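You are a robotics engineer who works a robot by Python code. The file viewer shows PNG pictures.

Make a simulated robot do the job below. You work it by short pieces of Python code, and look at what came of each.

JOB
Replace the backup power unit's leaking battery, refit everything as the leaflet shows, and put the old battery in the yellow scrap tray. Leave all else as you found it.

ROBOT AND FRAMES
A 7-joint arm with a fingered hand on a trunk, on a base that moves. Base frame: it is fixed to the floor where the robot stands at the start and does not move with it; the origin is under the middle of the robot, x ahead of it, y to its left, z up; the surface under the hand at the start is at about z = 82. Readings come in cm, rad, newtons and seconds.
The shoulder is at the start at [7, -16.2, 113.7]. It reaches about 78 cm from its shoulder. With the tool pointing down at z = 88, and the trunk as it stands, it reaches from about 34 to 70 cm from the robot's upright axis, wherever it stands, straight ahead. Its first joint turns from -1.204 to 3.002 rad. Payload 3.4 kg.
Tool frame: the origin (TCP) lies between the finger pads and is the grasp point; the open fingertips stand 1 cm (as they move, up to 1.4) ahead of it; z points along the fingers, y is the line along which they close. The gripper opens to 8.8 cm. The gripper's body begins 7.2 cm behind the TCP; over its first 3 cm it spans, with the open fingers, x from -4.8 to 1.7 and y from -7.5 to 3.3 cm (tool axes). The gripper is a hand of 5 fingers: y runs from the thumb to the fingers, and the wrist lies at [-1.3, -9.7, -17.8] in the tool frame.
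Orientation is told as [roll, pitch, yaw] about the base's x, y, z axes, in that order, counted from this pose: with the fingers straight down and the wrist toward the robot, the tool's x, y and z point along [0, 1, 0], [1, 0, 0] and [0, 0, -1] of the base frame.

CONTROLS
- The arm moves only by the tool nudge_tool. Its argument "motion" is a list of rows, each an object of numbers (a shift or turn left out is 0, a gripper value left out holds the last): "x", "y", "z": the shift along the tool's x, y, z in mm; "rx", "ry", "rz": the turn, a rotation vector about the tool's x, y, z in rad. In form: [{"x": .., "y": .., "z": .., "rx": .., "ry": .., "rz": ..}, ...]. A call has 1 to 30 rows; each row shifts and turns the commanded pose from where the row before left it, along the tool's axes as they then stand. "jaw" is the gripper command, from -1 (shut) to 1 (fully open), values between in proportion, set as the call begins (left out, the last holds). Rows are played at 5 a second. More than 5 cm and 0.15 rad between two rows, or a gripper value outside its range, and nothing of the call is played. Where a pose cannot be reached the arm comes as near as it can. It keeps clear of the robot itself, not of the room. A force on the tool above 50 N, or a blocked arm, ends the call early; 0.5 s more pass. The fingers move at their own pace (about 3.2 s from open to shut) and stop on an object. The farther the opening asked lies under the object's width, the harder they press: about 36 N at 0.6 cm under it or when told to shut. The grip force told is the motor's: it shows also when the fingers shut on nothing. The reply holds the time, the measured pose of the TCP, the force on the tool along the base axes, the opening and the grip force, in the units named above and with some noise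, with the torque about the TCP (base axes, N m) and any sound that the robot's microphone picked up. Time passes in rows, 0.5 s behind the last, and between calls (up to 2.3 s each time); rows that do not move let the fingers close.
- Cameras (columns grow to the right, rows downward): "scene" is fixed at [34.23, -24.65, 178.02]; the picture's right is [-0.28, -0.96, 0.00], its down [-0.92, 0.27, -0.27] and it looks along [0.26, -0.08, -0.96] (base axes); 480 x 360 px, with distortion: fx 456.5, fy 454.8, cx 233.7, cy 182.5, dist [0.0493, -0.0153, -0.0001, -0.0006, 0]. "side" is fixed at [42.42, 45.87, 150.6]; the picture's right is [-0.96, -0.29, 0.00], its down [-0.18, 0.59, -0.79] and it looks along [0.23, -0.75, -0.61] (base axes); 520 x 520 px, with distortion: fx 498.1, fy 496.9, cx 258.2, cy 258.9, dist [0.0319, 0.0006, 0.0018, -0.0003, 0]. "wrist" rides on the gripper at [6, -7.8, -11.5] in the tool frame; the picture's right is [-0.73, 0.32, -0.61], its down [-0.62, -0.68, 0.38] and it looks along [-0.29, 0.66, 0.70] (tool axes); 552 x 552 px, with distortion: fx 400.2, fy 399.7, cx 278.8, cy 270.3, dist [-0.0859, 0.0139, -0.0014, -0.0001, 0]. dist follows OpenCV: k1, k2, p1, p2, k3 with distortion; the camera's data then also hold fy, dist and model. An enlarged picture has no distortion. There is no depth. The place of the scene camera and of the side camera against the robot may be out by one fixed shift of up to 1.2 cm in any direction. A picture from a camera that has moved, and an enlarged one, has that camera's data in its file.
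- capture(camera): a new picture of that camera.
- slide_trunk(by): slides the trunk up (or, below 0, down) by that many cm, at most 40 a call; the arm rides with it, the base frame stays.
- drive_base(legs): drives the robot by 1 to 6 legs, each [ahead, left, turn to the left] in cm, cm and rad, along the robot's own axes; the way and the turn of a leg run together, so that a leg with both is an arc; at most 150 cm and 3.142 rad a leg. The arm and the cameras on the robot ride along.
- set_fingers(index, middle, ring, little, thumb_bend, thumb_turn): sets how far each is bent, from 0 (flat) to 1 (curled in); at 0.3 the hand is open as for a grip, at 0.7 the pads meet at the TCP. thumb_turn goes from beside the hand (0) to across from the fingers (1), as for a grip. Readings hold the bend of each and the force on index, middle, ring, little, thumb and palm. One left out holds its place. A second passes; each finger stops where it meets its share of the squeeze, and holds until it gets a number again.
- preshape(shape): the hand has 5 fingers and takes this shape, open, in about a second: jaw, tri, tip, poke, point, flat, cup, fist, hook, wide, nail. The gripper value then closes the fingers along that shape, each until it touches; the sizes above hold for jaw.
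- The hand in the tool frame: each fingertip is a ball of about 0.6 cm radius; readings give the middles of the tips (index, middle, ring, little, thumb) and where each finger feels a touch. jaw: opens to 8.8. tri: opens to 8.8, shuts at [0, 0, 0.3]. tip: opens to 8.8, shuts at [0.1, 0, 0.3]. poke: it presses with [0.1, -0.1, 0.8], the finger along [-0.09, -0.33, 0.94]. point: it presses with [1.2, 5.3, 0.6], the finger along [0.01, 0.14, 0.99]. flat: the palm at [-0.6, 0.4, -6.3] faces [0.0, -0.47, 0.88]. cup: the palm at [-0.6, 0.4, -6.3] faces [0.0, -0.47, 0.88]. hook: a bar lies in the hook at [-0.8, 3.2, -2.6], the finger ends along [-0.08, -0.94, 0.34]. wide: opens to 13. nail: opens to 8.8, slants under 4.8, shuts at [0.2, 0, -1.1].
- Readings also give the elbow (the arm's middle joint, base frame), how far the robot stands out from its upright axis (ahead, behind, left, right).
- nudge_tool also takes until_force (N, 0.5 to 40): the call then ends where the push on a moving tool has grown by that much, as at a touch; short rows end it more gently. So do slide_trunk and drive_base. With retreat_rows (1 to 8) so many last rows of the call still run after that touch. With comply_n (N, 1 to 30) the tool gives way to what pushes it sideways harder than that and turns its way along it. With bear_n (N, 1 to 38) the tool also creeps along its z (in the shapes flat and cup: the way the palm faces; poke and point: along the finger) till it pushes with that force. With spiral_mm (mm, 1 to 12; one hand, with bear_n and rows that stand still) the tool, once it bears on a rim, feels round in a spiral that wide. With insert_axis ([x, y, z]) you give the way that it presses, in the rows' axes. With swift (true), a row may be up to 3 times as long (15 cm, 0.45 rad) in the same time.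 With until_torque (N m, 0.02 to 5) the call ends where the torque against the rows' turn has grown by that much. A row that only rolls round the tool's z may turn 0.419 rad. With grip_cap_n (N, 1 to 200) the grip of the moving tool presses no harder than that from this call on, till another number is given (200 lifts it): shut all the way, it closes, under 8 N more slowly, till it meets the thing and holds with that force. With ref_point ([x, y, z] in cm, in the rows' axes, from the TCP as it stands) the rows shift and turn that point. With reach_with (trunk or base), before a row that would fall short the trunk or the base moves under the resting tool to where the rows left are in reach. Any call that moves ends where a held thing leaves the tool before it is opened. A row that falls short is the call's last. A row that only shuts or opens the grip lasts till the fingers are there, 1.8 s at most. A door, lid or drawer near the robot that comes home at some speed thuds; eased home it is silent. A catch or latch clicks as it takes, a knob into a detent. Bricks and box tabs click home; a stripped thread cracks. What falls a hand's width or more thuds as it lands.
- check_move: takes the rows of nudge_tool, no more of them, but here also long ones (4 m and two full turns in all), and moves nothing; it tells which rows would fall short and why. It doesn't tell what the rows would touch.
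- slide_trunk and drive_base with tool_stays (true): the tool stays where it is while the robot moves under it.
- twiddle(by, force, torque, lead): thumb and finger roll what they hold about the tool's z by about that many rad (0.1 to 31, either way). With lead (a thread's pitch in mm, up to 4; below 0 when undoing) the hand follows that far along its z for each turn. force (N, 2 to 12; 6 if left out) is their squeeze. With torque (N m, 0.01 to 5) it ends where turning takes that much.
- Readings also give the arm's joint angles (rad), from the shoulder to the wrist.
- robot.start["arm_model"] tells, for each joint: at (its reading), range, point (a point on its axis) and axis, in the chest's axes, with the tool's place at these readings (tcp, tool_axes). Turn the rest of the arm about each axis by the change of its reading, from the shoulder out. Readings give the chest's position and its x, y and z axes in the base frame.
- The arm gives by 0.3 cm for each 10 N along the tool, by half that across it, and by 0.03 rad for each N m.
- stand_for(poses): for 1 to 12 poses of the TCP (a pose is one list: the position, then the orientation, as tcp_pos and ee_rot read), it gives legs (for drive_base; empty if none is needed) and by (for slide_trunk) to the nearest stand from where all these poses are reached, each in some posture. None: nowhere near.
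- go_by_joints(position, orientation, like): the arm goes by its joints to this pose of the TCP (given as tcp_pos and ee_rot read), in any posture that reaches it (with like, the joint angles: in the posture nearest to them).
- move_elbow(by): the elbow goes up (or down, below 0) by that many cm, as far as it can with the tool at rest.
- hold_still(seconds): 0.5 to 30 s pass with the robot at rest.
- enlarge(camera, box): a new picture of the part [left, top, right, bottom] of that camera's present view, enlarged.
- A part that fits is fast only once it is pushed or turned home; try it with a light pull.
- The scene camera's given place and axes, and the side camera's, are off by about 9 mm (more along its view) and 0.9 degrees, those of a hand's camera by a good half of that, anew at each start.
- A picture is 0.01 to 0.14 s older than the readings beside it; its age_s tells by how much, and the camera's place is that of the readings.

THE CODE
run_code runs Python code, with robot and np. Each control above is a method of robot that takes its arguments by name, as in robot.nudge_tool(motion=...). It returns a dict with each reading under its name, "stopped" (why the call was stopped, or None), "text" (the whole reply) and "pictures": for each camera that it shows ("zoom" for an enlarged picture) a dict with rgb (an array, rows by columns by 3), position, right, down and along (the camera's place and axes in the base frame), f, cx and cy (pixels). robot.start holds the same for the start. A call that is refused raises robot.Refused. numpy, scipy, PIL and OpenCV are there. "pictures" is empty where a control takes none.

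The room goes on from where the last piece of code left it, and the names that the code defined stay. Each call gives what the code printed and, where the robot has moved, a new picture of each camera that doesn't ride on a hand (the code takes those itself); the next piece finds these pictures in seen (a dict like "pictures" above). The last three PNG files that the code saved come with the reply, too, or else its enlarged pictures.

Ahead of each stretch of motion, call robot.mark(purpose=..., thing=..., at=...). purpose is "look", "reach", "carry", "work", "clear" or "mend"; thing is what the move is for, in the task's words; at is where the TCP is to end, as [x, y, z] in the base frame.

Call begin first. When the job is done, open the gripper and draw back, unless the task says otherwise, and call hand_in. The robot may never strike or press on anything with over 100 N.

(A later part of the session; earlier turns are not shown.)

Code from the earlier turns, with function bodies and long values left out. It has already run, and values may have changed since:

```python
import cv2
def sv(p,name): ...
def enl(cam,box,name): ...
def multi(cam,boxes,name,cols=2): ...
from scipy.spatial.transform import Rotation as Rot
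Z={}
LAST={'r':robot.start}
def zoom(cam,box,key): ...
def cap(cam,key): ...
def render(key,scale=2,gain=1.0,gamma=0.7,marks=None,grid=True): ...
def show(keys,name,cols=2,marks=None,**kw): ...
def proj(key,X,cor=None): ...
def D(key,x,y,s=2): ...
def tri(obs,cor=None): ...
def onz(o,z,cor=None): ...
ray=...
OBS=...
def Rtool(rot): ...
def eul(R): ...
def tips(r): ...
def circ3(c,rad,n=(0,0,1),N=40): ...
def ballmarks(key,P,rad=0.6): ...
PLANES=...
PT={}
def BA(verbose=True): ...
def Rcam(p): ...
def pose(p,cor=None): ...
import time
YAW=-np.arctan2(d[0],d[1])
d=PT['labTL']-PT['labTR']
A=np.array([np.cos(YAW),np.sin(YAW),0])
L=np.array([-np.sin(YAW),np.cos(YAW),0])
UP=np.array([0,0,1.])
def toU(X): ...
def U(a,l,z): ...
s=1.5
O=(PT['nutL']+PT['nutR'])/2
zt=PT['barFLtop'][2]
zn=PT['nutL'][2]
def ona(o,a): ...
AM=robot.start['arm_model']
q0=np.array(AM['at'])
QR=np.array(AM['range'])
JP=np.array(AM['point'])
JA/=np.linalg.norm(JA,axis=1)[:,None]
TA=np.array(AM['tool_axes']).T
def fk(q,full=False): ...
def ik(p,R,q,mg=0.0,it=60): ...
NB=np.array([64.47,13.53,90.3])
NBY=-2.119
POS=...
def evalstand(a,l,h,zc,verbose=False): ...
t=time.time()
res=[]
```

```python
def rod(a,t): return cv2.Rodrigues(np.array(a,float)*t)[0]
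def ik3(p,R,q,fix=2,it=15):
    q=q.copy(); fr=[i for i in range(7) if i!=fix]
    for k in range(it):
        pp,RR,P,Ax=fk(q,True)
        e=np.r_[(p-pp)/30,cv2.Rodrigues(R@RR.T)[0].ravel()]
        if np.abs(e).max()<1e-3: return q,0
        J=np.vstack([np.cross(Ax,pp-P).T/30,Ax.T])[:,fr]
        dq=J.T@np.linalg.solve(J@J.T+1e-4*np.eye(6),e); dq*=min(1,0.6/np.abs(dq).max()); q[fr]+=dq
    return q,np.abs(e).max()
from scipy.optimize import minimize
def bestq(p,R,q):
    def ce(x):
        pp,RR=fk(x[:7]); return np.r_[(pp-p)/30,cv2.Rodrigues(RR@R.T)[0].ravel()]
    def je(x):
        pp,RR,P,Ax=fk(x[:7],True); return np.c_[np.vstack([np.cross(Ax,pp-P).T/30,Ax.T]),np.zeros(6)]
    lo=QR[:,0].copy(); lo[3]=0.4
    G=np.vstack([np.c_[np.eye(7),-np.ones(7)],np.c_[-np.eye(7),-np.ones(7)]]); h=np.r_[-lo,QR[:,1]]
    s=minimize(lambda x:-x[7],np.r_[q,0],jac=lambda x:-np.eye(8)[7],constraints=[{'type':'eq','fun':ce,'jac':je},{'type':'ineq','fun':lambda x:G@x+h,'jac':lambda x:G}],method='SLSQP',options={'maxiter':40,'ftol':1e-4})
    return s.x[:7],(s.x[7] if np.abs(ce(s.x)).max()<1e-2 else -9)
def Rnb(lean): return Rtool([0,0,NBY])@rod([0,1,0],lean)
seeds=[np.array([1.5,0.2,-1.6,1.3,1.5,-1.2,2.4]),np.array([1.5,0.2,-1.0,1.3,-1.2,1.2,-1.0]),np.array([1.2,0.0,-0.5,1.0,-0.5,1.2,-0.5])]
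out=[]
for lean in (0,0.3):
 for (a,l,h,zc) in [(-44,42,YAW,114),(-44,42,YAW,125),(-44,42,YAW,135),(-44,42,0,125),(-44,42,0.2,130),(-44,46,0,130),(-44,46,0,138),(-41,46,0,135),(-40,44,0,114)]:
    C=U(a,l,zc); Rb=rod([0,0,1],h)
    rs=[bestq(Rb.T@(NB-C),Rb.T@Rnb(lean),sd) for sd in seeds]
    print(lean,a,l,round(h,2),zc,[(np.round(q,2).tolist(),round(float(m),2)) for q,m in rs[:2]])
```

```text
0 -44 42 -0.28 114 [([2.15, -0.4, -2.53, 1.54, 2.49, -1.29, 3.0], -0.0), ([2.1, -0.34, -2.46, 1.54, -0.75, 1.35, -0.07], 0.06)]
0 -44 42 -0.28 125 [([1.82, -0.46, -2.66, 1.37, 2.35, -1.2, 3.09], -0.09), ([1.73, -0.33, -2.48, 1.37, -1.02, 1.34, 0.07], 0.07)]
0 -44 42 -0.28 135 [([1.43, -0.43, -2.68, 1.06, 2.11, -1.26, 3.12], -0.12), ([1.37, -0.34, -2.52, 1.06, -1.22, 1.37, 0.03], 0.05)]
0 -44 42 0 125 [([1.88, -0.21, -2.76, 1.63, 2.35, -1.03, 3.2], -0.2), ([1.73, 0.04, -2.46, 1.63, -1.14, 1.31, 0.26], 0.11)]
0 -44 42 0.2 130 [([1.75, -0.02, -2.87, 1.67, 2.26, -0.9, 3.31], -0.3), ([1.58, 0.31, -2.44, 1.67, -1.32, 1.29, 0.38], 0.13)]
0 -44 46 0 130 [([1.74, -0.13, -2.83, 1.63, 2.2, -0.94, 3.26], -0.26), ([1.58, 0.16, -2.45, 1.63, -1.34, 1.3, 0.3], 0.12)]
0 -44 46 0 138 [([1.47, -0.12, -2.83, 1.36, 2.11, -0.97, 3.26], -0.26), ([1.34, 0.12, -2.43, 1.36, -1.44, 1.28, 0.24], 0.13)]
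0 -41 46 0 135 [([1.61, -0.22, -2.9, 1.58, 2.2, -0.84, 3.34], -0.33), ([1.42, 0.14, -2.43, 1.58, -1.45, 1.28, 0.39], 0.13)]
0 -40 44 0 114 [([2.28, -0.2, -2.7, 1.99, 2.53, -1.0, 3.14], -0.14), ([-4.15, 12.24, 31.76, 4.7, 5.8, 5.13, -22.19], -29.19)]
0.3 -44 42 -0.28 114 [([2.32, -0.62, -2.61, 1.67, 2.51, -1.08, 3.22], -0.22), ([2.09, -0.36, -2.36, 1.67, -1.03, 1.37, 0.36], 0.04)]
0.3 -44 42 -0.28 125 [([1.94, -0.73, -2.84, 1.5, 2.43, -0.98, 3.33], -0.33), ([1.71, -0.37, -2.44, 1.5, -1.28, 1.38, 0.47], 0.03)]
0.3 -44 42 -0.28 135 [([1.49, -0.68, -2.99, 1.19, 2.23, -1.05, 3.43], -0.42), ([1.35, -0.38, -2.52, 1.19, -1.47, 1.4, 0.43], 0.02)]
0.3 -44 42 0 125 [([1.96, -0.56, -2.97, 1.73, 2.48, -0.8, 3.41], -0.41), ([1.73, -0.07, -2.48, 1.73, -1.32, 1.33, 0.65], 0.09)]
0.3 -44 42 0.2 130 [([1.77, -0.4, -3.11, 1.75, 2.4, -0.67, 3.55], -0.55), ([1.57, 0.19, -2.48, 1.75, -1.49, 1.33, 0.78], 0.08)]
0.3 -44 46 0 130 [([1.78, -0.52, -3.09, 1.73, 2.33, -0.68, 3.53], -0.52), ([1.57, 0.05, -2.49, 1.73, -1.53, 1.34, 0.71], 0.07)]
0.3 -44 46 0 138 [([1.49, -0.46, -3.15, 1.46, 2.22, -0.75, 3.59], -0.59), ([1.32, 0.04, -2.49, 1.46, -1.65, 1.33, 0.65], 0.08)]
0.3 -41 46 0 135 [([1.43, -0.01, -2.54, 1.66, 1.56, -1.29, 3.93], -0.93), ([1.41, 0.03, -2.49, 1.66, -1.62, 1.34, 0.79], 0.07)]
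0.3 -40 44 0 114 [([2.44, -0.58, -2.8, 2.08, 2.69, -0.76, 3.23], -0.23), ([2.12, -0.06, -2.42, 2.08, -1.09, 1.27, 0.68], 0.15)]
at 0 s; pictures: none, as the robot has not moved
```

```python
t=time.time(); out=[]
sd=np.array([1.9,-0.2,-2.4,1.4,2.3,-1.2,2.8]); sd2=np.array([0.6,1.3,-1.1,1.4,1.2,-0.6,0.4])
for lean in (-0.2,0,):
 for a in (-48,-44,-41):
  for l in (42,48,54,60):
   for h in (-0.7,-0.45,-0.2,0.05):
    for zc in (106,114,124):
      C=U(a,l,zc); Rb=rod([0,0,1],h)
      q,m=bestq(Rb.T@(NB-C),Rb.T@Rnb(lean),sd)
      if m>0.02:
          q2,m2=bestq(Rb.T@(U(0,-4.8,91)-C),Rb.T@Rtool([0,0,YAW])@rod([0,1,0],lean),sd2)
          q3,m3=bestq(Rb.T@(U(0,-11.2,96)-C),Rb.T@Rtool([0,0,YAW-0.5]),sd2)
          out.append((round(m,2),round(m2,2),round(m3,2),lean,a,l,h,zc,np.round(q,2).tolist()))
out.sort(reverse=True)
for o in out:
    if o[1]>0.1: print([float(x) for x in o[:8]],o[8])
print(time.time()-t)
```

```text
[0.11, 0.46, 0.42, 0.0, -41.0, 54.0, -0.45, 106.0] [2.45, -0.22, -2.45, 1.88, 2.41, -1.26, 2.89]
[0.1, 0.72, 0.58, -0.2, -41.0, 54.0, -0.45, 114.0] [2.11, -0.18, -2.47, 1.73, 2.31, -1.32, 2.85]
[0.09, 0.48, 0.38, 0.0, -44.0, 54.0, -0.45, 106.0] [2.38, -0.22, -2.47, 1.75, 2.38, -1.32, 2.83]
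[0.09, 0.33, -9.0, -0.2, -41.0, 60.0, -0.7, 114.0] [2.12, -0.31, -2.46, 1.61, 2.27, -1.33, 2.67]
[0.08, 0.55, -9.0, -0.2, -41.0, 60.0, -0.45, 114.0] [2.1, 0.02, -2.49, 1.83, 2.15, -1.33, 2.86]
[0.08, 0.18, -9.0, 0.0, -41.0, 60.0, -0.45, 106.0] [2.41, -0.02, -2.49, 1.99, 2.22, -1.27, 2.92]
[0.07, 0.66, 0.33, -0.2, -44.0, 54.0, -0.45, 124.0] [1.76, -0.19, -2.5, 1.44, 2.1, -1.35, 2.87]
[0.07, 0.33, 0.09, 0.0, -48.0, 54.0, -0.45, 114.0] [2.07, -0.22, -2.5, 1.53, 2.19, -1.34, 2.9]
[0.06, 0.69, 0.54, -0.2, -41.0, 48.0, -0.45, 114.0] [2.11, -0.35, -2.44, 1.58, 2.45, -1.36, 2.84]
[0.06, 0.66, 0.57, 0.0, -41.0, 42.0, -0.2, 106.0] [2.45, -0.33, -2.5, 1.74, 2.66, -1.31, 2.94]
[0.06, 0.6, 0.68, -0.2, -41.0, 42.0, -0.2, 114.0] [2.11, -0.24, -2.5, 1.62, 2.53, -1.33, 2.94]
[0.06, 0.48, 0.37, 0.0, -41.0, 48.0, -0.45, 106.0] [2.41, -0.34, -2.36, 1.73, 2.49, -1.35, 2.93]
[0.06, 0.35, -9.0, -0.2, -41.0, 60.0, -0.7, 106.0] [2.39, -0.35, -2.49, 1.63, 2.49, -1.36, 2.46]
[0.05, 0.93, 0.78, -0.2, -41.0, 48.0, -0.45, 124.0] [1.78, -0.35, -2.49, 1.44, 2.23, -1.32, 2.95]
[0.05, 0.86, 0.51, -0.2, -44.0, 54.0, -0.2, 114.0] [2.08, 0.15, -2.52, 1.81, 2.2, -1.37, 2.95]
[0.05, 0.83, 0.76, -0.2, -44.0, 48.0, -0.2, 114.0] [2.07, -0.04, -2.51, 1.67, 2.36, -1.36, 2.92]
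[0.05, 0.72, 0.45, -0.2, -44.0, 54.0, -0.45, 114.0] [2.09, -0.21, -2.51, 1.58, 2.34, -1.36, 2.75]
[0.05, 0.56, 0.13, -0.2, -48.0, 54.0, -0.2, 124.0] [1.75, 0.12, -2.52, 1.48, 2.04, -1.37, 2.89]
[0.05, 0.52, 0.42, -0.2, -41.0, 54.0, -0.45, 106.0] [2.39, -0.22, -2.51, 1.75, 2.54, -1.36, 2.64]
[0.05, 0.37, -9.0, -0.2, -44.0, 60.0, -0.45, 114.0] [2.07, -0.02, -2.52, 1.69, 2.18, -1.37, 2.76]
[0.04, 0.79, 0.52, -0.2, -41.0, 54.0, -0.45, 124.0] [1.81, -0.2, -2.52, 1.59, 2.12, -1.26, 2.96]
[0.04, 0.7, 0.59, 0.0, -44.0, 42.0, -0.2, 106.0] [2.37, -0.3, -2.53, 1.63, 2.61, -1.38, 2.91]
[0.04, 0.67, 0.61, -0.2, -41.0, 48.0, -0.2, 106.0] [2.37, -0.08, -2.53, 1.82, 2.56, -1.38, 2.82]
[0.04, 0.52, -9.0, -0.2, -41.0, 60.0, -0.45, 106.0] [2.36, -0.02, -2.53, 1.85, 2.35, -1.37, 2.67]
[0.04, 0.33, -9.0, -0.2, -41.0, 60.0, -0.45, 124.0] [1.81, -0.01, -2.53, 1.69, 1.96, -1.27, 2.96]
[0.03, 0.91, 0.78, -0.2, -44.0, 48.0, -0.45, 124.0] [1.75, -0.37, -2.52, 1.29, 2.25, -1.38, 2.85]
[0.03, 0.91, 0.69, -0.2, -48.0, 48.0, -0.2, 124.0] [1.73, -0.06, -2.54, 1.33, 2.19, -1.38, 2.87]
[0.03, 0.81, 0.88, -0.2, -44.0, 42.0, -0.2, 124.0] [1.75, -0.23, -2.53, 1.35, 2.31, -1.35, 2.97]
[0.03, 0.76, 0.73, -0.2, -41.0, 48.0, -0.2, 114.0] [2.13, -0.08, -2.53, 1.8, 2.4, -1.27, 2.97]
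[0.03, 0.7, 0.62, 0.0, -44.0, 48.0, -0.2, 106.0] [2.38, -0.12, -2.53, 1.81, 2.45, -1.33, 2.97]
[0.03, 0.7, 0.62, -0.2, -41.0, 54.0, -0.2, 106.0] [2.36, 0.13, -2.54, 1.96, 2.39, -1.39, 2.87]
[0.03, 0.59, 0.45, 0.0, -44.0, 54.0, -0.45, 114.0] [2.17, -0.27, -2.53, 1.73, 2.26, -1.21, 2.97]
[0.03, 0.52, 0.34, 0.0, -41.0, 54.0, -0.7, 106.0] [2.38, -0.38, -2.25, 1.68, 2.34, -1.39, 2.84]
[0.03, 0.51, 0.41, 0.0, -44.0, 48.0, -0.45, 106.0] [2.38, -0.37, -2.43, 1.59, 2.5, -1.38, 2.83]
[0.03, 0.35, -0.12, 0.0, -48.0, 54.0, -0.45, 106.0] [2.31, -0.25, -2.53, 1.55, 2.39, -1.38, 2.72]
[0.02, 0.69, 0.71, -0.2, -44.0, 42.0, -0.2, 114.0] [2.07, -0.25, -2.54, 1.49, 2.53, -1.39, 2.86]
[0.02, 0.67, 0.61, 0.0, -41.0, 48.0, -0.2, 106.0] [2.47, -0.17, -2.54, 1.93, 2.52, -1.24, 2.98]
1.918485403060913
at 0 s; pictures: none, as the robot has not moved
```

```python
for k in ['w0','w0f','w0t','w0L','w0R']: print(k,Z[k]['position'],Z[k]['right'],Z[k]['along'])
print(robot.capture(camera='wrist').keys())
P1={'plug':(U(0,0,96.4),YAW),'plugup':(U(0,0,103),YAW),'nutR':(U(0,-11.2,96.7),YAW),'nutL':(U(0,11.2,96.7),YAW),'nutLup':(U(0,11.2,103),YAW),'parkP':(U(0,29,86),YAW),'parkL':(U(0,22,85),YAW),'parkR':(U(-1,-19.5,85),YAW),'barpark':(U(9.5,0,92),YAW),'slot':(U(0,-4.8,91),YAW),'slotup':(U(0,-4.8,107),YAW)}
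for (a,l,h,zc) in [(-52,17.6,-0.205,114),(-52,17.6,-0.205,120),(-52,17.6,-0.205,125)]:
    C=U(a,l,zc); Rb=rod([0,0,1],h); print(zc)
    for k,(X,y) in P1.items():
        q,m=bestq(Rb.T@(X-C),Rb.T@Rtool([0,0,y]),sd2); q2,e=ik3(Rb.T@(X-C),Rb.T@Rtool([0,0,y]),q0.copy(),it=30)
        print(' ',k,np.round(q,2),round(m,2),'| q3 fixed',np.round(q2,2),round(e,3))
out=[]
for lean in (0,):
 for a in (-46,-42):
  for l in (48,54,60,66):
   for h in (-1.1,-0.9,-0.7,-0.5,-0.3):
    for zc in (108,114,120,130,140):
      C=U(a,l,zc); Rb=rod([0,0,1],h)
      q,m=bestq(Rb.T@(NB-C),Rb.T@Rnb(lean),sd)
      if m>0.02:
          q1,m1=bestq(Rb.T@(NB+[0,0,5]-C),Rb.T@Rnb(lean),sd)
          q2,m2=bestq(Rb.T@(U(15,35,91)-C),Rb.T@Rtool([0,0,YAW-0.4]),sd2)
          out.append((round(m,2),round(m1,2),round(m2,2),lean,a,l,h,zc,np.round(q,2).tolist()))
out.sort(reverse=True)
for o in out[:25]: print([float(x) for x in o[:8]],o[8])
```

```text
w0 [ 42.78 -15.33 111.97] [ 0.323 -0.727  0.606] [ 0.657 -0.289 -0.697]
w0f [ 42.78 -15.33 111.97] [ 0.323 -0.727  0.606] [ 0.657 -0.289 -0.697]
w0t [ 42.78 -15.33 111.97] [ 0.323 -0.727  0.606] [ 0.657 -0.289 -0.697]
w0L [ 42.78 -15.33 111.97] [ 0.323 -0.727  0.606] [ 0.657 -0.289 -0.697]
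w0R [ 42.78 -15.33 111.97] [ 0.323 -0.727  0.606] [ 0.657 -0.289 -0.697]
dict_keys(['stopped', 'text', 'taken', 'pictures'])
114
  plug [ 2.05  1.01 -2.17  2.06  1.06 -1.02  1.3 ] 0.39 | q3 fixed [ 1.33  1.06 -1.27  2.06  0.96 -1.38  1.06] 0
  plugup [ 2.26  0.98 -2.21  2.03  1.28 -1.06  1.19] 0.35 | q3 fixed [ 1.53  1.05 -1.27  2.03  1.12 -1.48  1.02] 0
  nutR [ 2.04  1.3  -2.11  1.93  1.19 -0.96  0.84] 0.45 | q3 fixed [ 1.33  1.33 -1.27  1.93  1.12 -1.15  0.74] 0
  nutL [ 2.07  0.62 -2.2   2.03  1.09 -1.05  1.65] 0.36 | q3 fixed [ 1.34  0.72 -1.27  2.03  0.86 -1.6   1.27] 0
  nutLup [ 2.24  0.61 -2.2   2.    1.3  -1.05  1.52] 0.36 | q3 fixed [ 1.53  0.71 -1.27  2.    1.02 -1.66  1.25] 0
  parkP [ 1.77  0.01 -2.21  1.6   1.04 -1.05  1.95] 0.36 | q3 fixed [ 1.06  0.13 -1.27  1.6   0.42 -1.64  1.31] 0
  parkL [ 1.75  0.23 -2.22  1.78  0.88 -1.06  1.96] 0.35 | q3 fixed [ 1.03  0.35 -1.27  1.78  0.46 -1.6   1.3 ] 0
  parkR [ 1.41  1.41 -1.79  1.71  1.1  -0.63  0.63] 0.78 | q3 fixed [ 0.96  1.41 -1.27  1.71  1.09 -0.71  0.57] 0
  barpark [ 1.77  0.82 -2.02  1.59  1.11 -0.87  1.09] 0.54 | q3 fixed [ 1.27  0.85 -1.27  1.59  0.91 -1.2   0.85] 0
  slot [ 1.83  1.15 -2.09  2.01  0.92 -0.94  1.2 ] 0.48 | q3 fixed [ 1.17  1.18 -1.27  2.01  0.88 -1.17  0.99] 0
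  slotup [ 2.4   1.08 -2.25  1.95  1.43 -1.1   0.94] 0.32 | q3 fixed [ 1.64  1.15 -1.27  1.95  1.24 -1.48  0.85] 0
120
  plug [ 1.84  1.01 -2.13  2.04  0.86 -0.98  1.4 ] 0.43 | q3 fixed [ 1.16  1.05 -1.27  2.04  0.8  -1.28  1.1 ] 0
  plugup [ 2.07  1.01 -2.18  2.06  1.08 -1.03  1.29] 0.39 | q3 fixed [ 1.35  1.06 -1.27  2.06  0.97 -1.39  1.06] 0
  nutR [ 1.77  1.3  -2.01  1.91  1.02 -0.86  0.93] 0.55 | q3 fixed [ 1.15  1.31 -1.27  1.91  0.99 -1.02  0.8 ] 0
  nutL [ 1.9   0.62 -2.2   2.01  0.9  -1.05  1.74] 0.36 | q3 fixed [ 1.18  0.71 -1.27  2.01  0.7  -1.54  1.26] 0
  nutLup [ 2.08  0.62 -2.2   2.03  1.1  -1.05  1.64] 0.36 | q3 fixed [ 1.35  0.72 -1.27  2.03  0.87 -1.61  1.27] 0
  parkP [ 1.59 -0.   -2.21  1.5   0.89 -1.06  1.97] 0.36 | q3 fixed [ 0.93  0.12 -1.27  1.5   0.29 -1.52  1.29] 0
  parkL [ 1.58  0.22 -2.21  1.67  0.74 -1.06  1.97] 0.35 | q3 fixed [ 0.9   0.33 -1.27  1.67  0.33 -1.47  1.28] 0
  parkR [ 1.14  1.33 -1.66  1.6   0.97 -0.51  0.73] 0.91 | q3 fixed [ 0.83  1.32 -1.27  1.6   0.98 -0.58  0.63] 0
  barpark [ 1.59  0.81 -1.96  1.54  0.97 -0.81  1.15] 0.6 | q3 fixed [ 1.14  0.82 -1.27  1.54  0.81 -1.09  0.87] 0
  slot [ 1.6   1.12 -2.02  1.95  0.74 -0.87  1.29] 0.55 | q3 fixed [ 1.01  1.14 -1.27  1.95  0.74 -1.06  1.03] 0
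  slotup [ 2.21  1.13 -2.2   2.01  1.24 -1.04  1.04] 0.37 | q3 fixed [ 1.46  1.18 -1.27  2.01  1.12 -1.36  0.9 ] 0
125
  plug [ 1.66  0.99 -2.09  1.99  0.71 -0.94  1.46] 0.47 | q3 fixed [ 1.02  1.03 -1.27  1.99  0.68 -1.2   1.12] 0
  plugup [ 1.89  1.01 -2.15  2.05  0.91 -0.99  1.37] 0.42 | q3 fixed [ 1.2   1.06 -1.27  2.05  0.84 -1.31  1.09] 0
  nutR [ 1.55  1.27 -1.93  1.86  0.88 -0.77  1.01] 0.64 | q3 fixed [ 1.01  1.28 -1.27  1.87  0.87 -0.91  0.86] 0
  nutL [ 1.75  0.6  -2.2   1.96  0.75 -1.05  1.8 ] 0.37 | q3 fixed [ 1.04  0.7  -1.27  1.96  0.57 -1.46  1.26] 0
  nutLup [ 1.93  0.62 -2.2   2.02  0.94 -1.05  1.72] 0.36 | q3 fixed [ 1.21  0.72 -1.27  2.02  0.73 -1.55  1.27] 0
  parkP [ 1.44 -0.01 -2.19  1.38  0.78 -1.04  1.95] 0.37 | q3 fixed [ 0.84  0.09 -1.27  1.38  0.2  -1.39  1.28] 0
  parkL [ 1.42  0.2  -2.19  1.55  0.64 -1.04  1.96] 0.38 | q3 fixed [ 0.8   0.3  -1.27  1.55  0.24 -1.35  1.27] 0
  parkR [ 0.95  1.25 -1.56  1.48  0.87 -0.41  0.78] 1.0 | q3 fixed [ 0.73  1.23 -1.27  1.48  0.9  -0.48  0.66] 0
  barpark [ 1.44  0.77 -1.91  1.45  0.86 -0.76  1.18] 0.66 | q3 fixed [ 1.05  0.78 -1.27  1.45  0.73 -0.99  0.89] 0
  slot [ 1.42  1.08 -1.96  1.86  0.6  -0.81  1.36] 0.6 | q3 fixed [ 0.89  1.09 -1.27  1.86  0.62 -0.97  1.07] 0
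  slotup [ 2.02  1.15 -2.14  2.03  1.08 -0.99  1.12] 0.42 | q3 fixed [ 1.31  1.19 -1.27  2.03  1.   -1.27  0.94] 0
[0.13, 0.11, 0.51, 0.0, -42.0, 66.0, -0.7, 108.0] [2.3, -0.12, -2.44, 1.81, 2.09, -1.29, 2.77]
[0.12, 0.11, 0.4, 0.0, -42.0, 54.0, -0.5, 108.0] [2.37, -0.28, -2.45, 1.8, 2.37, -1.26, 2.88]
[0.12, 0.1, 0.48, 0.0, -42.0, 60.0, -0.7, 108.0] [2.33, -0.28, -2.38, 1.74, 2.23, -1.29, 2.8]
[0.11, 0.09, -9.0, 0.0, -46.0, 66.0, -0.7, 140.0] [1.19, -0.22, -2.46, 0.86, 1.47, -1.31, 2.75]
[0.1, 0.13, 0.55, 0.0, -42.0, 66.0, -0.7, 114.0] [2.12, -0.14, -2.46, 1.79, 1.96, -1.25, 2.9]
[0.1, 0.1, 0.47, 0.0, -46.0, 66.0, -0.7, 120.0] [1.87, -0.17, -2.47, 1.52, 1.85, -1.31, 2.85]
[0.1, 0.09, 0.56, 0.0, -46.0, 66.0, -0.7, 114.0] [2.06, -0.17, -2.47, 1.59, 1.98, -1.31, 2.77]
[0.09, 0.12, 0.5, 0.0, -42.0, 60.0, -0.7, 114.0] [2.16, -0.31, -2.43, 1.72, 2.11, -1.24, 2.92]
[0.09, 0.09, 0.45, 0.0, -42.0, 66.0, -0.9, 114.0] [2.08, -0.31, -2.35, 1.62, 1.95, -1.33, 2.79]
[0.09, 0.09, 0.43, 0.0, -42.0, 60.0, -0.5, 108.0] [2.34, -0.08, -2.48, 1.91, 2.19, -1.27, 2.91]
[0.09, 0.09, -0.03, 0.0, -46.0, 66.0, -0.7, 130.0] [1.56, -0.17, -2.47, 1.29, 1.64, -1.32, 2.88]
[0.09, 0.08, 0.45, 0.0, -42.0, 66.0, -0.9, 108.0] [2.27, -0.31, -2.34, 1.64, 2.11, -1.32, 2.67]
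[0.09, 0.06, 0.53, 0.0, -46.0, 66.0, -0.7, 108.0] [2.24, -0.18, -2.48, 1.61, 2.13, -1.32, 2.65]
[0.08, 0.09, 0.42, 0.0, -42.0, 66.0, -0.9, 120.0] [1.88, -0.32, -2.38, 1.55, 1.81, -1.33, 2.87]
[0.08, 0.08, 0.5, 0.0, -46.0, 60.0, -0.7, 120.0] [1.88, -0.32, -2.45, 1.45, 1.96, -1.33, 2.89]
[0.08, 0.08, 0.45, 0.0, -46.0, 54.0, -0.5, 114.0] [2.11, -0.28, -2.48, 1.59, 2.21, -1.3, 2.92]
[0.08, 0.07, 0.51, 0.0, -46.0, 60.0, -0.7, 114.0] [2.07, -0.32, -2.43, 1.52, 2.1, -1.34, 2.8]
[0.08, 0.06, 0.46, 0.0, -42.0, 66.0, -0.5, 108.0] [2.29, 0.14, -2.49, 1.97, 2.0, -1.34, 2.92]
[0.08, 0.05, 0.46, 0.0, -46.0, 60.0, -0.5, 108.0] [2.26, -0.1, -2.49, 1.72, 2.19, -1.34, 2.81]
[0.08, 0.04, 0.43, 0.0, -46.0, 54.0, -0.5, 108.0] [2.29, -0.29, -2.49, 1.61, 2.36, -1.33, 2.79]
[0.08, 0.01, -9.0, 0.0, -46.0, 66.0, -0.5, 140.0] [1.23, 0.07, -2.36, 1.11, 1.38, -1.33, 2.92]
[0.07, 0.08, 0.49, 0.0, -46.0, 60.0, -0.5, 114.0] [2.09, -0.1, -2.49, 1.7, 2.06, -1.3, 2.93]
[0.07, 0.08, 0.19, 0.0, -46.0, 60.0, -0.7, 130.0] [1.54, -0.33, -2.49, 1.22, 1.75, -1.34, 2.91]
[0.07, 0.07, 0.1, 0.0, -42.0, 66.0, -0.9, 130.0] [1.55, -0.33, -2.45, 1.33, 1.6, -1.35, 2.9]
[0.07, 0.06, 0.54, 0.0, -46.0, 66.0, -0.5, 114.0] [2.07, 0.1, -2.49, 1.77, 1.89, -1.34, 2.91]
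at 0 s; pictures: none, as the robot has not moved
```

```python
LOG=[]
def rec(r,v=True):
    LAST['r']=r; LOG.append({k:r[k] for k in r if k!='pictures'})
    if v: brief(r)
    return r
STD={'time','tcp_pos','ee_rot','force','wrist_torque','width','grip_force','shape','bend','finger forces','fingertips','joint angles','elbow','trunk travel left (down, up)','robot x, y, heading','stands out','chest position','chest axes'}
def brief(r):
    print('t',r['time'],'U',np.round(toU(r['tcp_pos']),2),'rot',r['ee_rot'],'F',r['force'],'T',r['wrist_torque'],'w',r['width'],'g',r['grip_force'],'ff',r['finger forces'],'stop',r['stopped'])
    print('   q',np.round(r['joint angles'],2),'chest',r['chest position'])
    for ln in r['text'].split('\n'):
        if ln.split(':')[0] not in STD: print('   >',ln)
def mark(p,t,X): robot.mark(purpose=p,thing=t,at=[round(float(x),2) for x in X])
def leg_to(X,h):
    x,y,h0=LAST['r']['robot x, y, heading']; dh=h-h0
    d=rod([0,0,1],-(h0+dh/2))@np.array([X[0]-x,X[1]-y,0])
    if abs(dh)>1e-3: d*=(dh/2)/np.sin(dh/2)
    return [float(d[0]),float(d[1]),float(dh)]
C=U(-52.3,17.6,0); v=O-C; h=np.arctan2(v[1],v[0])-np.arctan2(-21.1,50.55); lg=leg_to(C,h); print(C,h,lg)
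mark('reach','yellow plug',U(0,0,100.7))
r=rec(robot.drive_base(legs=[lg])); print(r['robot x, y, heading'])
r=rec(robot.preshape(shape='tri')); print(r['fingertips'],r['bend'])
cap('wrist','w1'); print(Z['w1']['position'],np.array(r['tcp_pos'])+Rtool(r['ee_rot'])@[6,-7.8,-11.5])
zoom('side',[250,160,390,300],'si5'); zoom('scene',[155,120,320,245],'sc5')
show('w1','a.png',grid=False); show('si5','b.png',grid=False,marks=lambda k:ballmarks(k,tips(r))); show('sc5','c.png',grid=False,marks=lambda k:ballmarks(k,tips(r)))
```

```text
[10.754  0.133  0.   ] -0.20499701934176856 [10.56676974337478, 1.391217372244348, -0.20699701934176856]
t 1.6 U [ -0.23  -0.01 100.6 ] rot [0.001, 0.002, -0.208] F [0.2, 0.7, 0.2] T [0.03, 0.01, 0.01] w 8.76 g 0.1 ff [0.0, 0.0, 0.0, 0.1, 0.1, 0.1] stop None
   q [ 1.47  1.07 -1.27  2.05  1.1  -1.41  0.97] chest [10.86, -0.09, 113.7]
[10.6, 0.36, -0.206]
t 2.5 U [ -0.42  -0.05 100.67] rot [0.001, 0.002, -0.208] F [0.0, -0.7, 0.3] T [-0.03, -0.02, -0.06] w 8.63 g 0.0 ff [0.0, 0.1, 0.0, 0.1, 0.0, 0.0] stop None
   q [ 1.47  1.07 -1.27  2.05  1.1  -1.41  0.97] chest [10.82, -0.07, 113.71]
[[0.61, 4.85, 0.12], [-0.7, 5.02, 0.3], [-2.08, -0.55, -4.22], [-3.09, -0.75, -4.6], [0.0, -5.02, 0.03]] [0.31, 0.3, 0.92, 0.92, 0.3, 0.97]
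[ 49.63 -23.68 112.14] [ 49.497 -23.515 112.192]
at 2 s; pictures: scene, side, a.png, b.png, c.png
```

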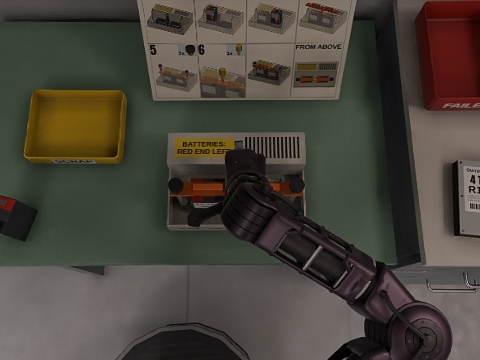

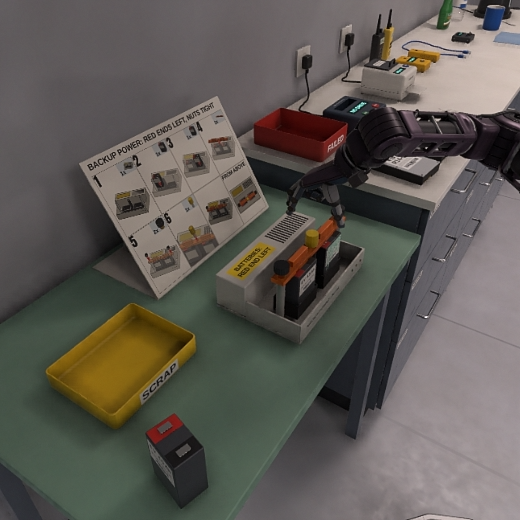

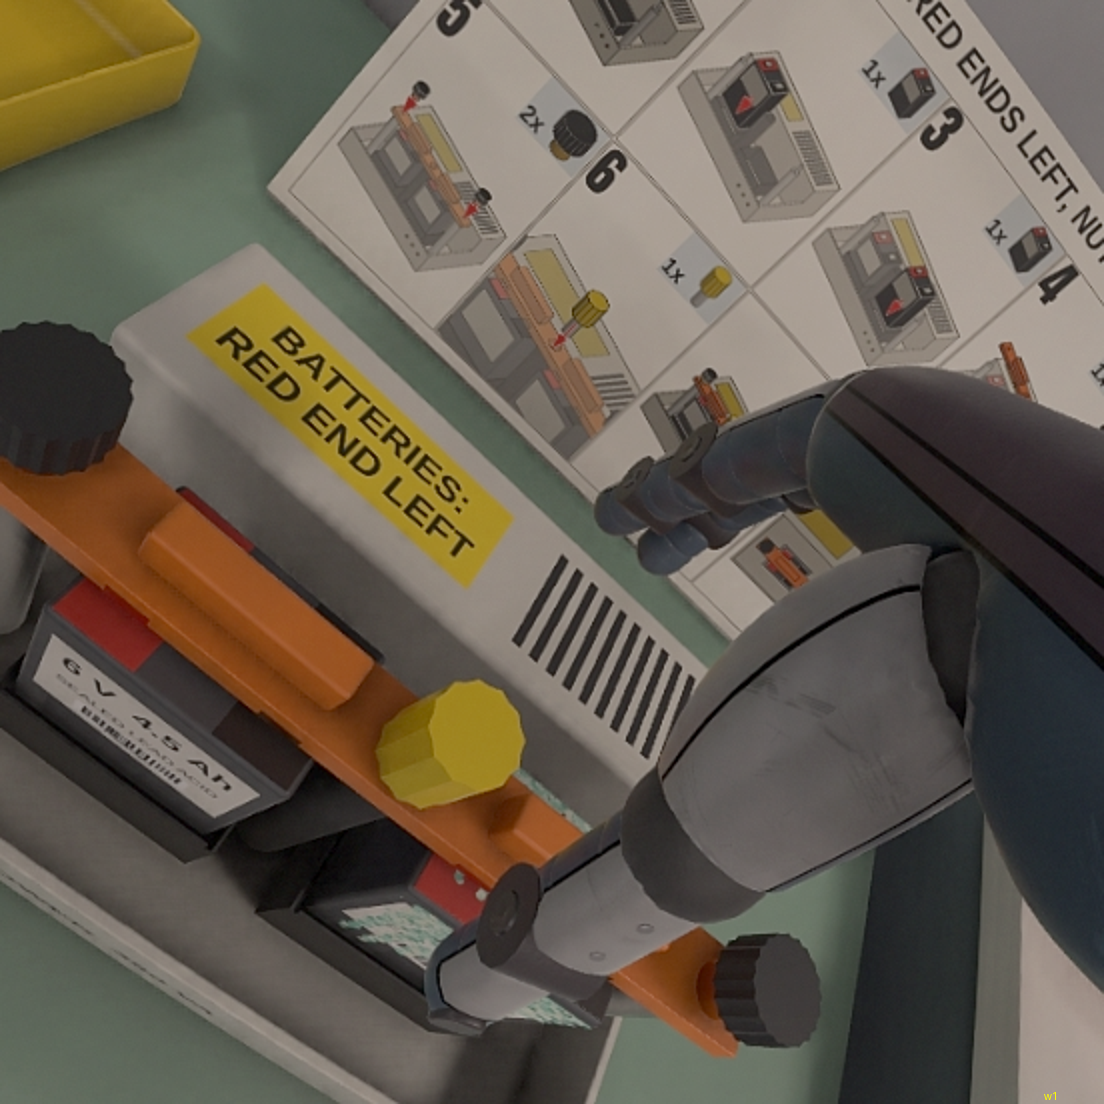

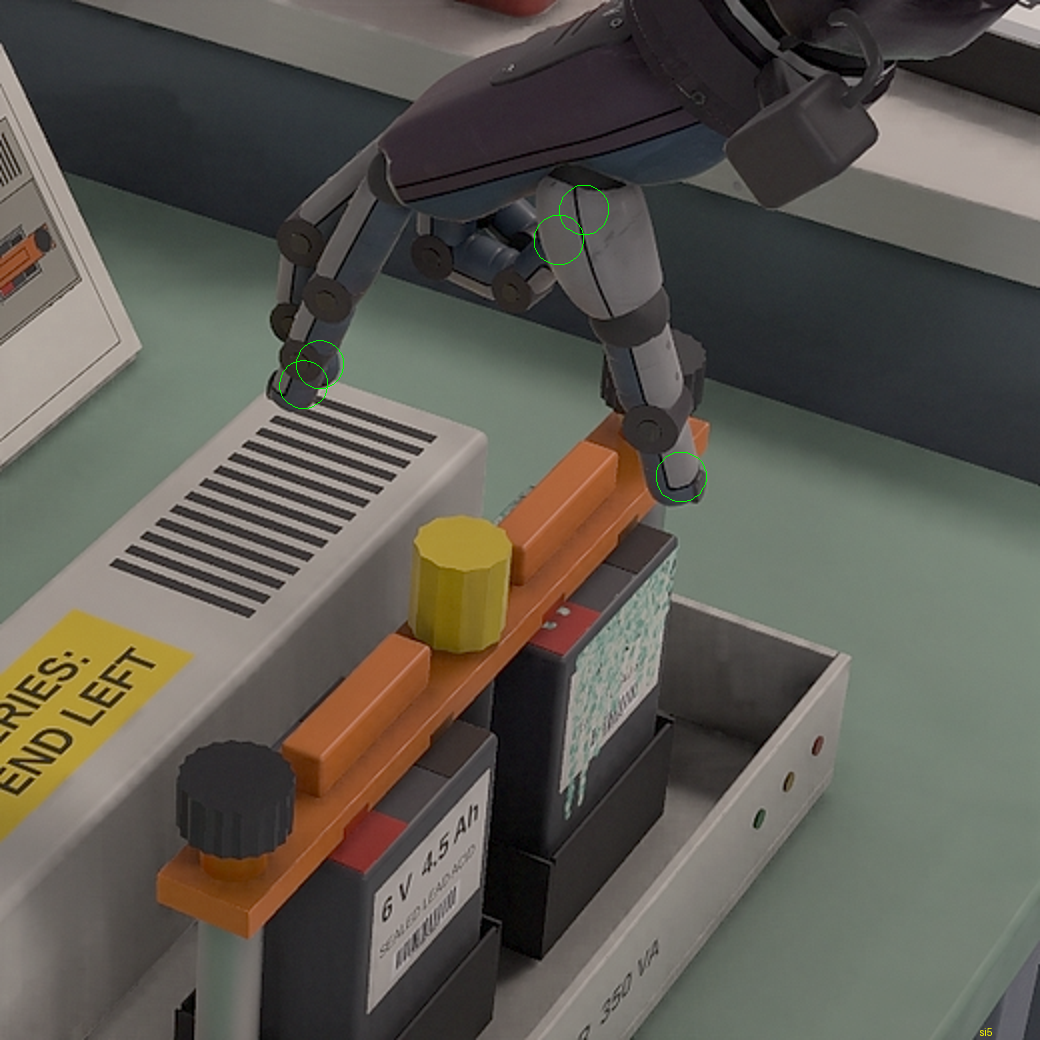

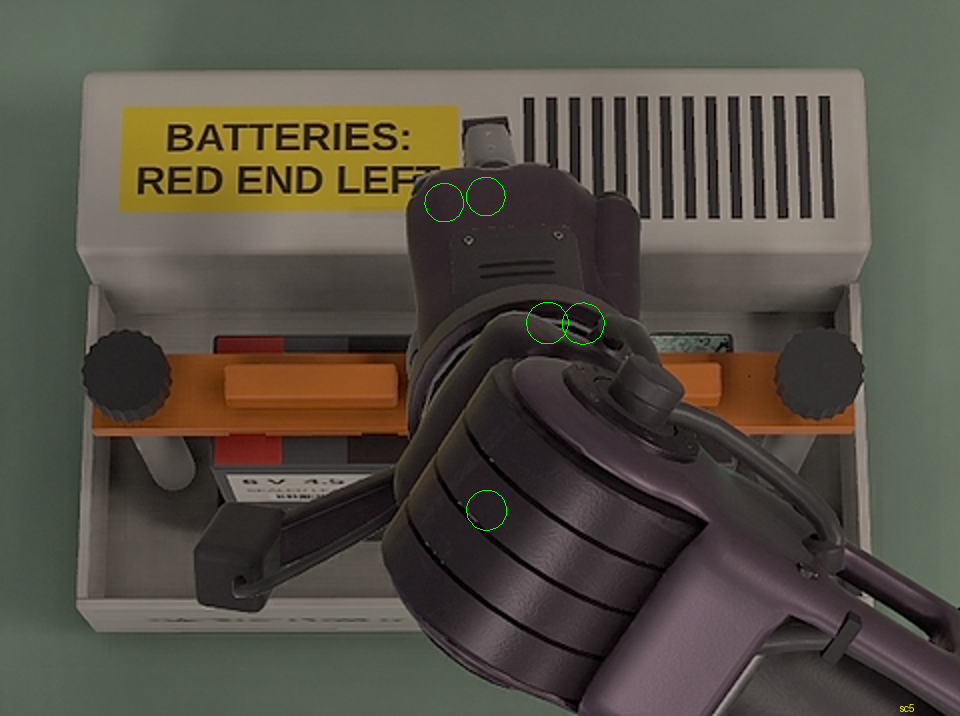

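```python
for k,(x,y) in {'labTL':(265,284),'labBL':(187,335),'labTR':(514,519),'labBR':(468,588),'ventTL':(561,554),'ventBL':(512,640),'nutR':(788,990),'barFRtop':(737,1054),'redLFL':(53,609),'redLFR':(133,671),'redRFL':(414,886),'pockLFRbot':(184,863),'pockRFLbot':(257,912),'leafBLin':(288,191),'leafnutL':(421,90),'leafnutR':(484,196)}.items():
    o=D('w1',x,y); print(k,np.round((proj('w1',PT[k])-o[1:])*2,1)); OBS[k].append(o)
OBS['plug']=[D('sP',1066-720,256,1.5),D('w1',478,738),D('si5',462,542)]
Rt0=Rtool(robot.start['ee_rot']); Rt1=Rtool(LAST['r']['ee_rot'])
RM=Rot.from_matrix([Rt0.T@Rcam(Z['w0']),Rt1.T@Rcam(Z['w1'])]); print(RM.as_rotvec()); RM=RM.mean().as_matrix(); PM=np.array([6,-7.8,-11.5]); print(RM.T)
def camtcp(key):
    p=Z[key]; R=Rcam(p)@RM.T; return np.array(p['position'])-R@PM,R
def tipsc(key,ft):
    X,R=camtcp(key); return X+np.array(ft)@R.T
T0=tipsc('w0',robot.start['fingertips']); T1=tipsc('w1',LAST['r']['fingertips'])
T0r=tips(robot.start); T1r=tips(LAST['r'])
FIX=[(T0[0],D('w0f',228,397,1.5),0.05),(T0[1],D('w0f',368,530,1.5),0.05),(T0[2],D('w0f',546,633,1.5),0.05),(T0[4],D('w0t',1112-828,465,1.5),0.1),
 (T1[0],D('w1',619,510),0.05),(T1[1],D('w1',661,551),0.05),
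 ((T0[0]+T0r[0])/2,D('si3',132,517,1.5),0.1),((T0[4]+T0r[4])/2,D('si3',648,592,1.5),0.1),((T1[0]+T1r[0])/2,D('si5',297,386),0.1),((T1[4]+T1r[4])/2,D('si5',675,479),0.1)]
BA(True); print(toU(PT['plug']),toU(PT['nutL']),toU(PT['nutR'])); print(toU(camtcp('w1')[0]),eul(camtcp('w1')[1]))
```

```text
labTL [-6.   0.5]
labBL [-7.4  1.9]
labTR [-5.7 -0.1]
labBR [-7.9  1.8]
ventTL [-4.8  0.9]
ventBL [-6.2  1. ]
nutR [-6.8  0.4]
barFRtop [-8.1  3.7]
redLFL [-7.8 -2. ]
redLFR [-7.1 -0.2]
redRFL [-7.9 -0.8]
pockLFRbot [-3.8 -0.6]
pockRFLbot [-6.4  0.2]
leafBLin [-3.7 -2.7]
leafnutL [-4.1 -0.1]
leafnutR [-5.2  0.6]
[[-0.686  0.797  2.375]
 [-0.687  0.796  2.376]]
[[-0.726  0.323 -0.607]
 [-0.624 -0.681  0.384]
 [-0.29   0.657  0.696]]
labTL [ 70.877 -22.482  90.287] [0.04, 0.06, 0.05, 0.01]
labTR [ 67.555 -34.041  90.277] [0.04, 0.04, 0.01]
labBL [ 67.124 -21.355  90.27 ] [0.03, 0.01, 0.04]
labBR [ 63.796 -32.955  90.264] [0.04, 0.03, 0.06]
ventTL [ 67.259 -36.402  90.249] [0.04, 0.02, 0.02]
ventBL [ 62.814 -35.132  90.241] [0.02, 0.06, 0.02]
ventTR [ 64.208 -47.015  90.246] [0.01, 0.03]
ventBR [ 59.753 -45.742  90.276] [0.01, 0.02]
caseFLtop [ 54.664 -16.232  86.814] [0.06, 0.03, 0.08]
caseFLbot [ 54.452 -16.176  81.916] [0.06, 0.07, 0.06]
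ledG [ 48.227 -37.463  84.605] [0.02, 0.02, 0.02]
ledY [ 47.655 -39.416  84.603] [0.01, 0.01]
ledR [ 47.097 -41.366  84.605] [0.02, 0.02]
nutL [ 59.427 -20.47   96.447] [0.04, 0.02, 0.06]
nutR [ 53.146 -42.259  96.478] [0.03, 0.0, 0.02]
barFLbot [ 58.58  -18.777  92.952] [0.02, 0.01, 0.01]
barFRbot [ 51.533 -43.255  92.966] [0.01, 0.01]
pockRFLbot [ 53.297 -32.067  82.582] [0.01, 0.01, 0.01]
pockLFRbot [ 54.085 -29.23   82.594] [0.02, 0.02, 0.08, 0.05]
pockLFLbot [ 56.261 -21.76   82.57 ] [0.01, 0.01]
pockRFRbot [ 51.132 -39.579  82.555] [0.05, 0.05]
redRFL [ 53.641 -32.614  92.692] [0.02, 0.02, 0.02]
redRFR [ 53.024 -34.786  92.653] [0.02, 0.03]
redLFL [ 56.581 -22.342  92.666] [0.04, 0.04, 0.03]
redLFR [ 55.982 -24.455  92.691] [0.05, 0.03, 0.0]
scrapTL [75.95   4.337 84.873] [0.05, 0.03, 0.02]
scrapTR [73.332 -4.381 84.878] [0.06, 0.02, 0.05]
scrapBR [73.366 -4.34  82.303] [0.03, 0.02, 0.02]
leafBLin [ 84.885 -20.699  82.829] [0.24, 0.03, 0.04, 0.09]
leaf5TL [ 91.213 -22.573  94.251] [0.04, 0.04, 0.03]
leafnutL [ 88.289 -23.537  89.899] [0.01, 0.04, 0.04, 0.0]
leafnutR [ 86.058 -28.7    88.656] [0.01, 0.0, 0.04, 0.06]
nbRedBack [66.464 10.08  91.719] [0.03, 0.03]
nbRedIn [64.603 11.315 91.665] [0.0, 0.0]
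nbBotFR [60.651 13.679 81.774] [0.12, 0.08]
barFLtop [ 58.59  -18.79   93.825] [0.03, 0.01, 0.03]
barFRtop [ 51.564 -43.266  93.844] [0.03, 0.03, 0.07]
plug [ 56.302 -31.351  96.596] [0.01, 0.05, 0.05]
fix [array([-0.03, -0.03]), array([-0.12,  0.02]), array([-0.08,  0.05]), array([ 0.13, -0.12]), array([0.12, 0.04]), array([-0.01, -0.12]), array([-0.01, -0.02]), array([-0.04, -0.14]), array([ 0.1 , -0.06]), array([ 0.  , -0.14])]
{'scene': array([ 0.271, -0.475, -0.067, -0.004, -0.005,  0.001]), 'side': array([-0.98 , -0.182, -0.346,  0.001,  0.002,  0.001]), 'wrist': array([-0.533, -0.055,  0.022,  0.005,  0.   ,  0.004])}
[ 0.1   -0.291 96.596] [ 0.144 11.031 96.447] [  0.034 -11.646  96.478]
[ -0.245  -0.183 100.622] [ 0.001  0.002 -0.209]
at 2 s; pictures: none, as the robot has not moved
```

```python
def setframe():
    global O,A,L,YAW
    d=PT['barFLbot']-PT['barFRbot']+PT['nutL']-PT['nutR']+PT['labTL']-PT['labTR']; YAW=float(-np.arctan2(d[0],d[1]))
    A=np.array([np.cos(YAW),np.sin(YAW),0]); L=np.array([-np.sin(YAW),np.cos(YAW),0])
    O=(PT['nutL']+PT['nutR']+PT['plug'])/3; O[2]=0; print('frame',O,YAW)
setframe()
EST={'X':(camtcp('w1')[0]+np.array(LOG[-1]['tcp_pos'])+np.array(LOG[-2]['tcp_pos']))/3,'R':Rtool([0.001,0.002,-0.2083])}
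def RY(y,lean=0,pitch=0): return Rtool([0,0,y])@rod([0,1,0],lean)@rod([1,0,0],pitch)
def rows_for(wps,v=3.0,w=0.12,start=None,blend=0):
    X,R=start if start else (EST['X'],EST['R']); pts=[(np.array(X,float),R)]
    for wp in wps:
        Xn=np.array(wp[0],float); Rn=wp[1] if len(wp)>1 and wp[1] is not None else pts[-1][1]; vv=wp[2] if len(wp)>2 else v
        Xp,Rp=pts[-1]; rv=Rot.from_matrix(Rp.T@Rn).as_rotvec()
        n=max(1,int(np.ceil(max(np.linalg.norm(Xn-Xp)/vv,np.linalg.norm(rv)/w)-1e-6)))
        for i in range(1,n+1): pts.append((Xp+(Xn-Xp)*i/n,Rp@Rot.from_rotvec(rv*i/n).as_matrix()))
    for _ in range(blend):
        P=np.array([p[0] for p in pts]); P2=P.copy(); P2[1:-1]=(P[:-2]+2*P[1:-1]+P[2:])/4; pts=[(P2[i],pts[i][1]) for i in range(len(pts))]
    rows=[]
    for (Xa,Ra),(Xb,Rb) in zip(pts[:-1],pts[1:]):
        d=Ra.T@(Xb-Xa)*10; rv=Rot.from_matrix(Ra.T@Rb).as_rotvec()
        rows.append(dict(x=float(d[0]),y=float(d[1]),z=float(d[2]),rx=float(rv[0]),ry=float(rv[1]),rz=float(rv[2])))
    return rows,pts[-1]
def upd(r,tgt=None):
    Xm=np.array(r['tcp_pos']); Rm=Rtool(r['ee_rot'])
    if tgt is None or r['stopped'] or np.linalg.norm(Xm-tgt[0])>0.5: EST['X'],EST['R']=Xm,Rm
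    else:
        EST['X']=tgt[0]+0.3*(Xm-tgt[0]); EST['R']=tgt[1]@Rot.from_rotvec(0.6*Rot.from_matrix(tgt[1].T@Rm).as_rotvec()).as_matrix()
def go(wps,v=3.0,w=0.12,blend=0,still=0,**kw):
    rows,tgt=rows_for(wps,v,w,blend=blend); rows+=[{'x':0}]*still
    assert len(rows)<=30,len(rows)
    r=rec(robot.nudge_tool(motion=rows,**kw)); upd(r,tgt); print('   target',np.round(toU(tgt[0]),2),'rows',len(rows)); return r
def grip(jaw,n=3,**kw):
    r=rec(robot.nudge_tool(motion=[{'x':0}]*n,jaw=jaw,**kw)); upd(r,(EST['X'],EST['R'])); print('   tips',r['fingertips']); return r
def J(wcm): return float(np.clip(wcm/8.8*2-1,-1,1))
def chk(wps,**kw): print(robot.check_move(motion=rows_for(wps,**kw)[0])['text'])
X=U(0,0,96.0); mark('reach','yellow plug',X)
r=go([(X,RY(YAW))],v=1.0,jaw=J(4.2)); print(r['fingertips'],list(r['pictures'].keys()))
cap('wrist','w2'); print(toU(camtcp('w2')[0]))
zoom('side',[280,200,350,270],'si6')
def mk(k): return ballmarks(k,tipsc('w2',r['fingertips'])[[0,1,4]])+[proj(k,circ3(PT['plug'],1.27))]
show('w2','a.png',grid=False,marks=mk); show('si6','b.png',grid=False,marks=mk)
```

```text
frame [ 56.292 -31.36    0.   ] -0.2803543026822351
t 4.7 U [-0.06  0.12 96.17] rot [0.002, -0.004, -0.276] F [-0.2, 0.0, 0.4] T [-0.02, 0.01, 0.01] w 4.19 g 0.1 ff [0.0, 0.0, 0.0, 0.0, 0.0, 0.0] stop None
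   q [ 1.54  1.08 -1.52  2.06  0.99 -1.29  1.13] chest [10.96, -0.04, 113.43]
   > joints allow a turn about the tool's z of: [1.396, -1.92]
   target [ 0.  0. 96.] rows 5
[[0.74, 2.7, 0.29], [-0.68, 2.77, 0.36], [-2.04, -0.54, -4.52], [-3.11, -0.73, -5.21], [-0.03, -2.81, 0.29]] []
[ 0.074  0.093 95.981]
at 5 s; pictures: scene, side, a.png, b.png
```

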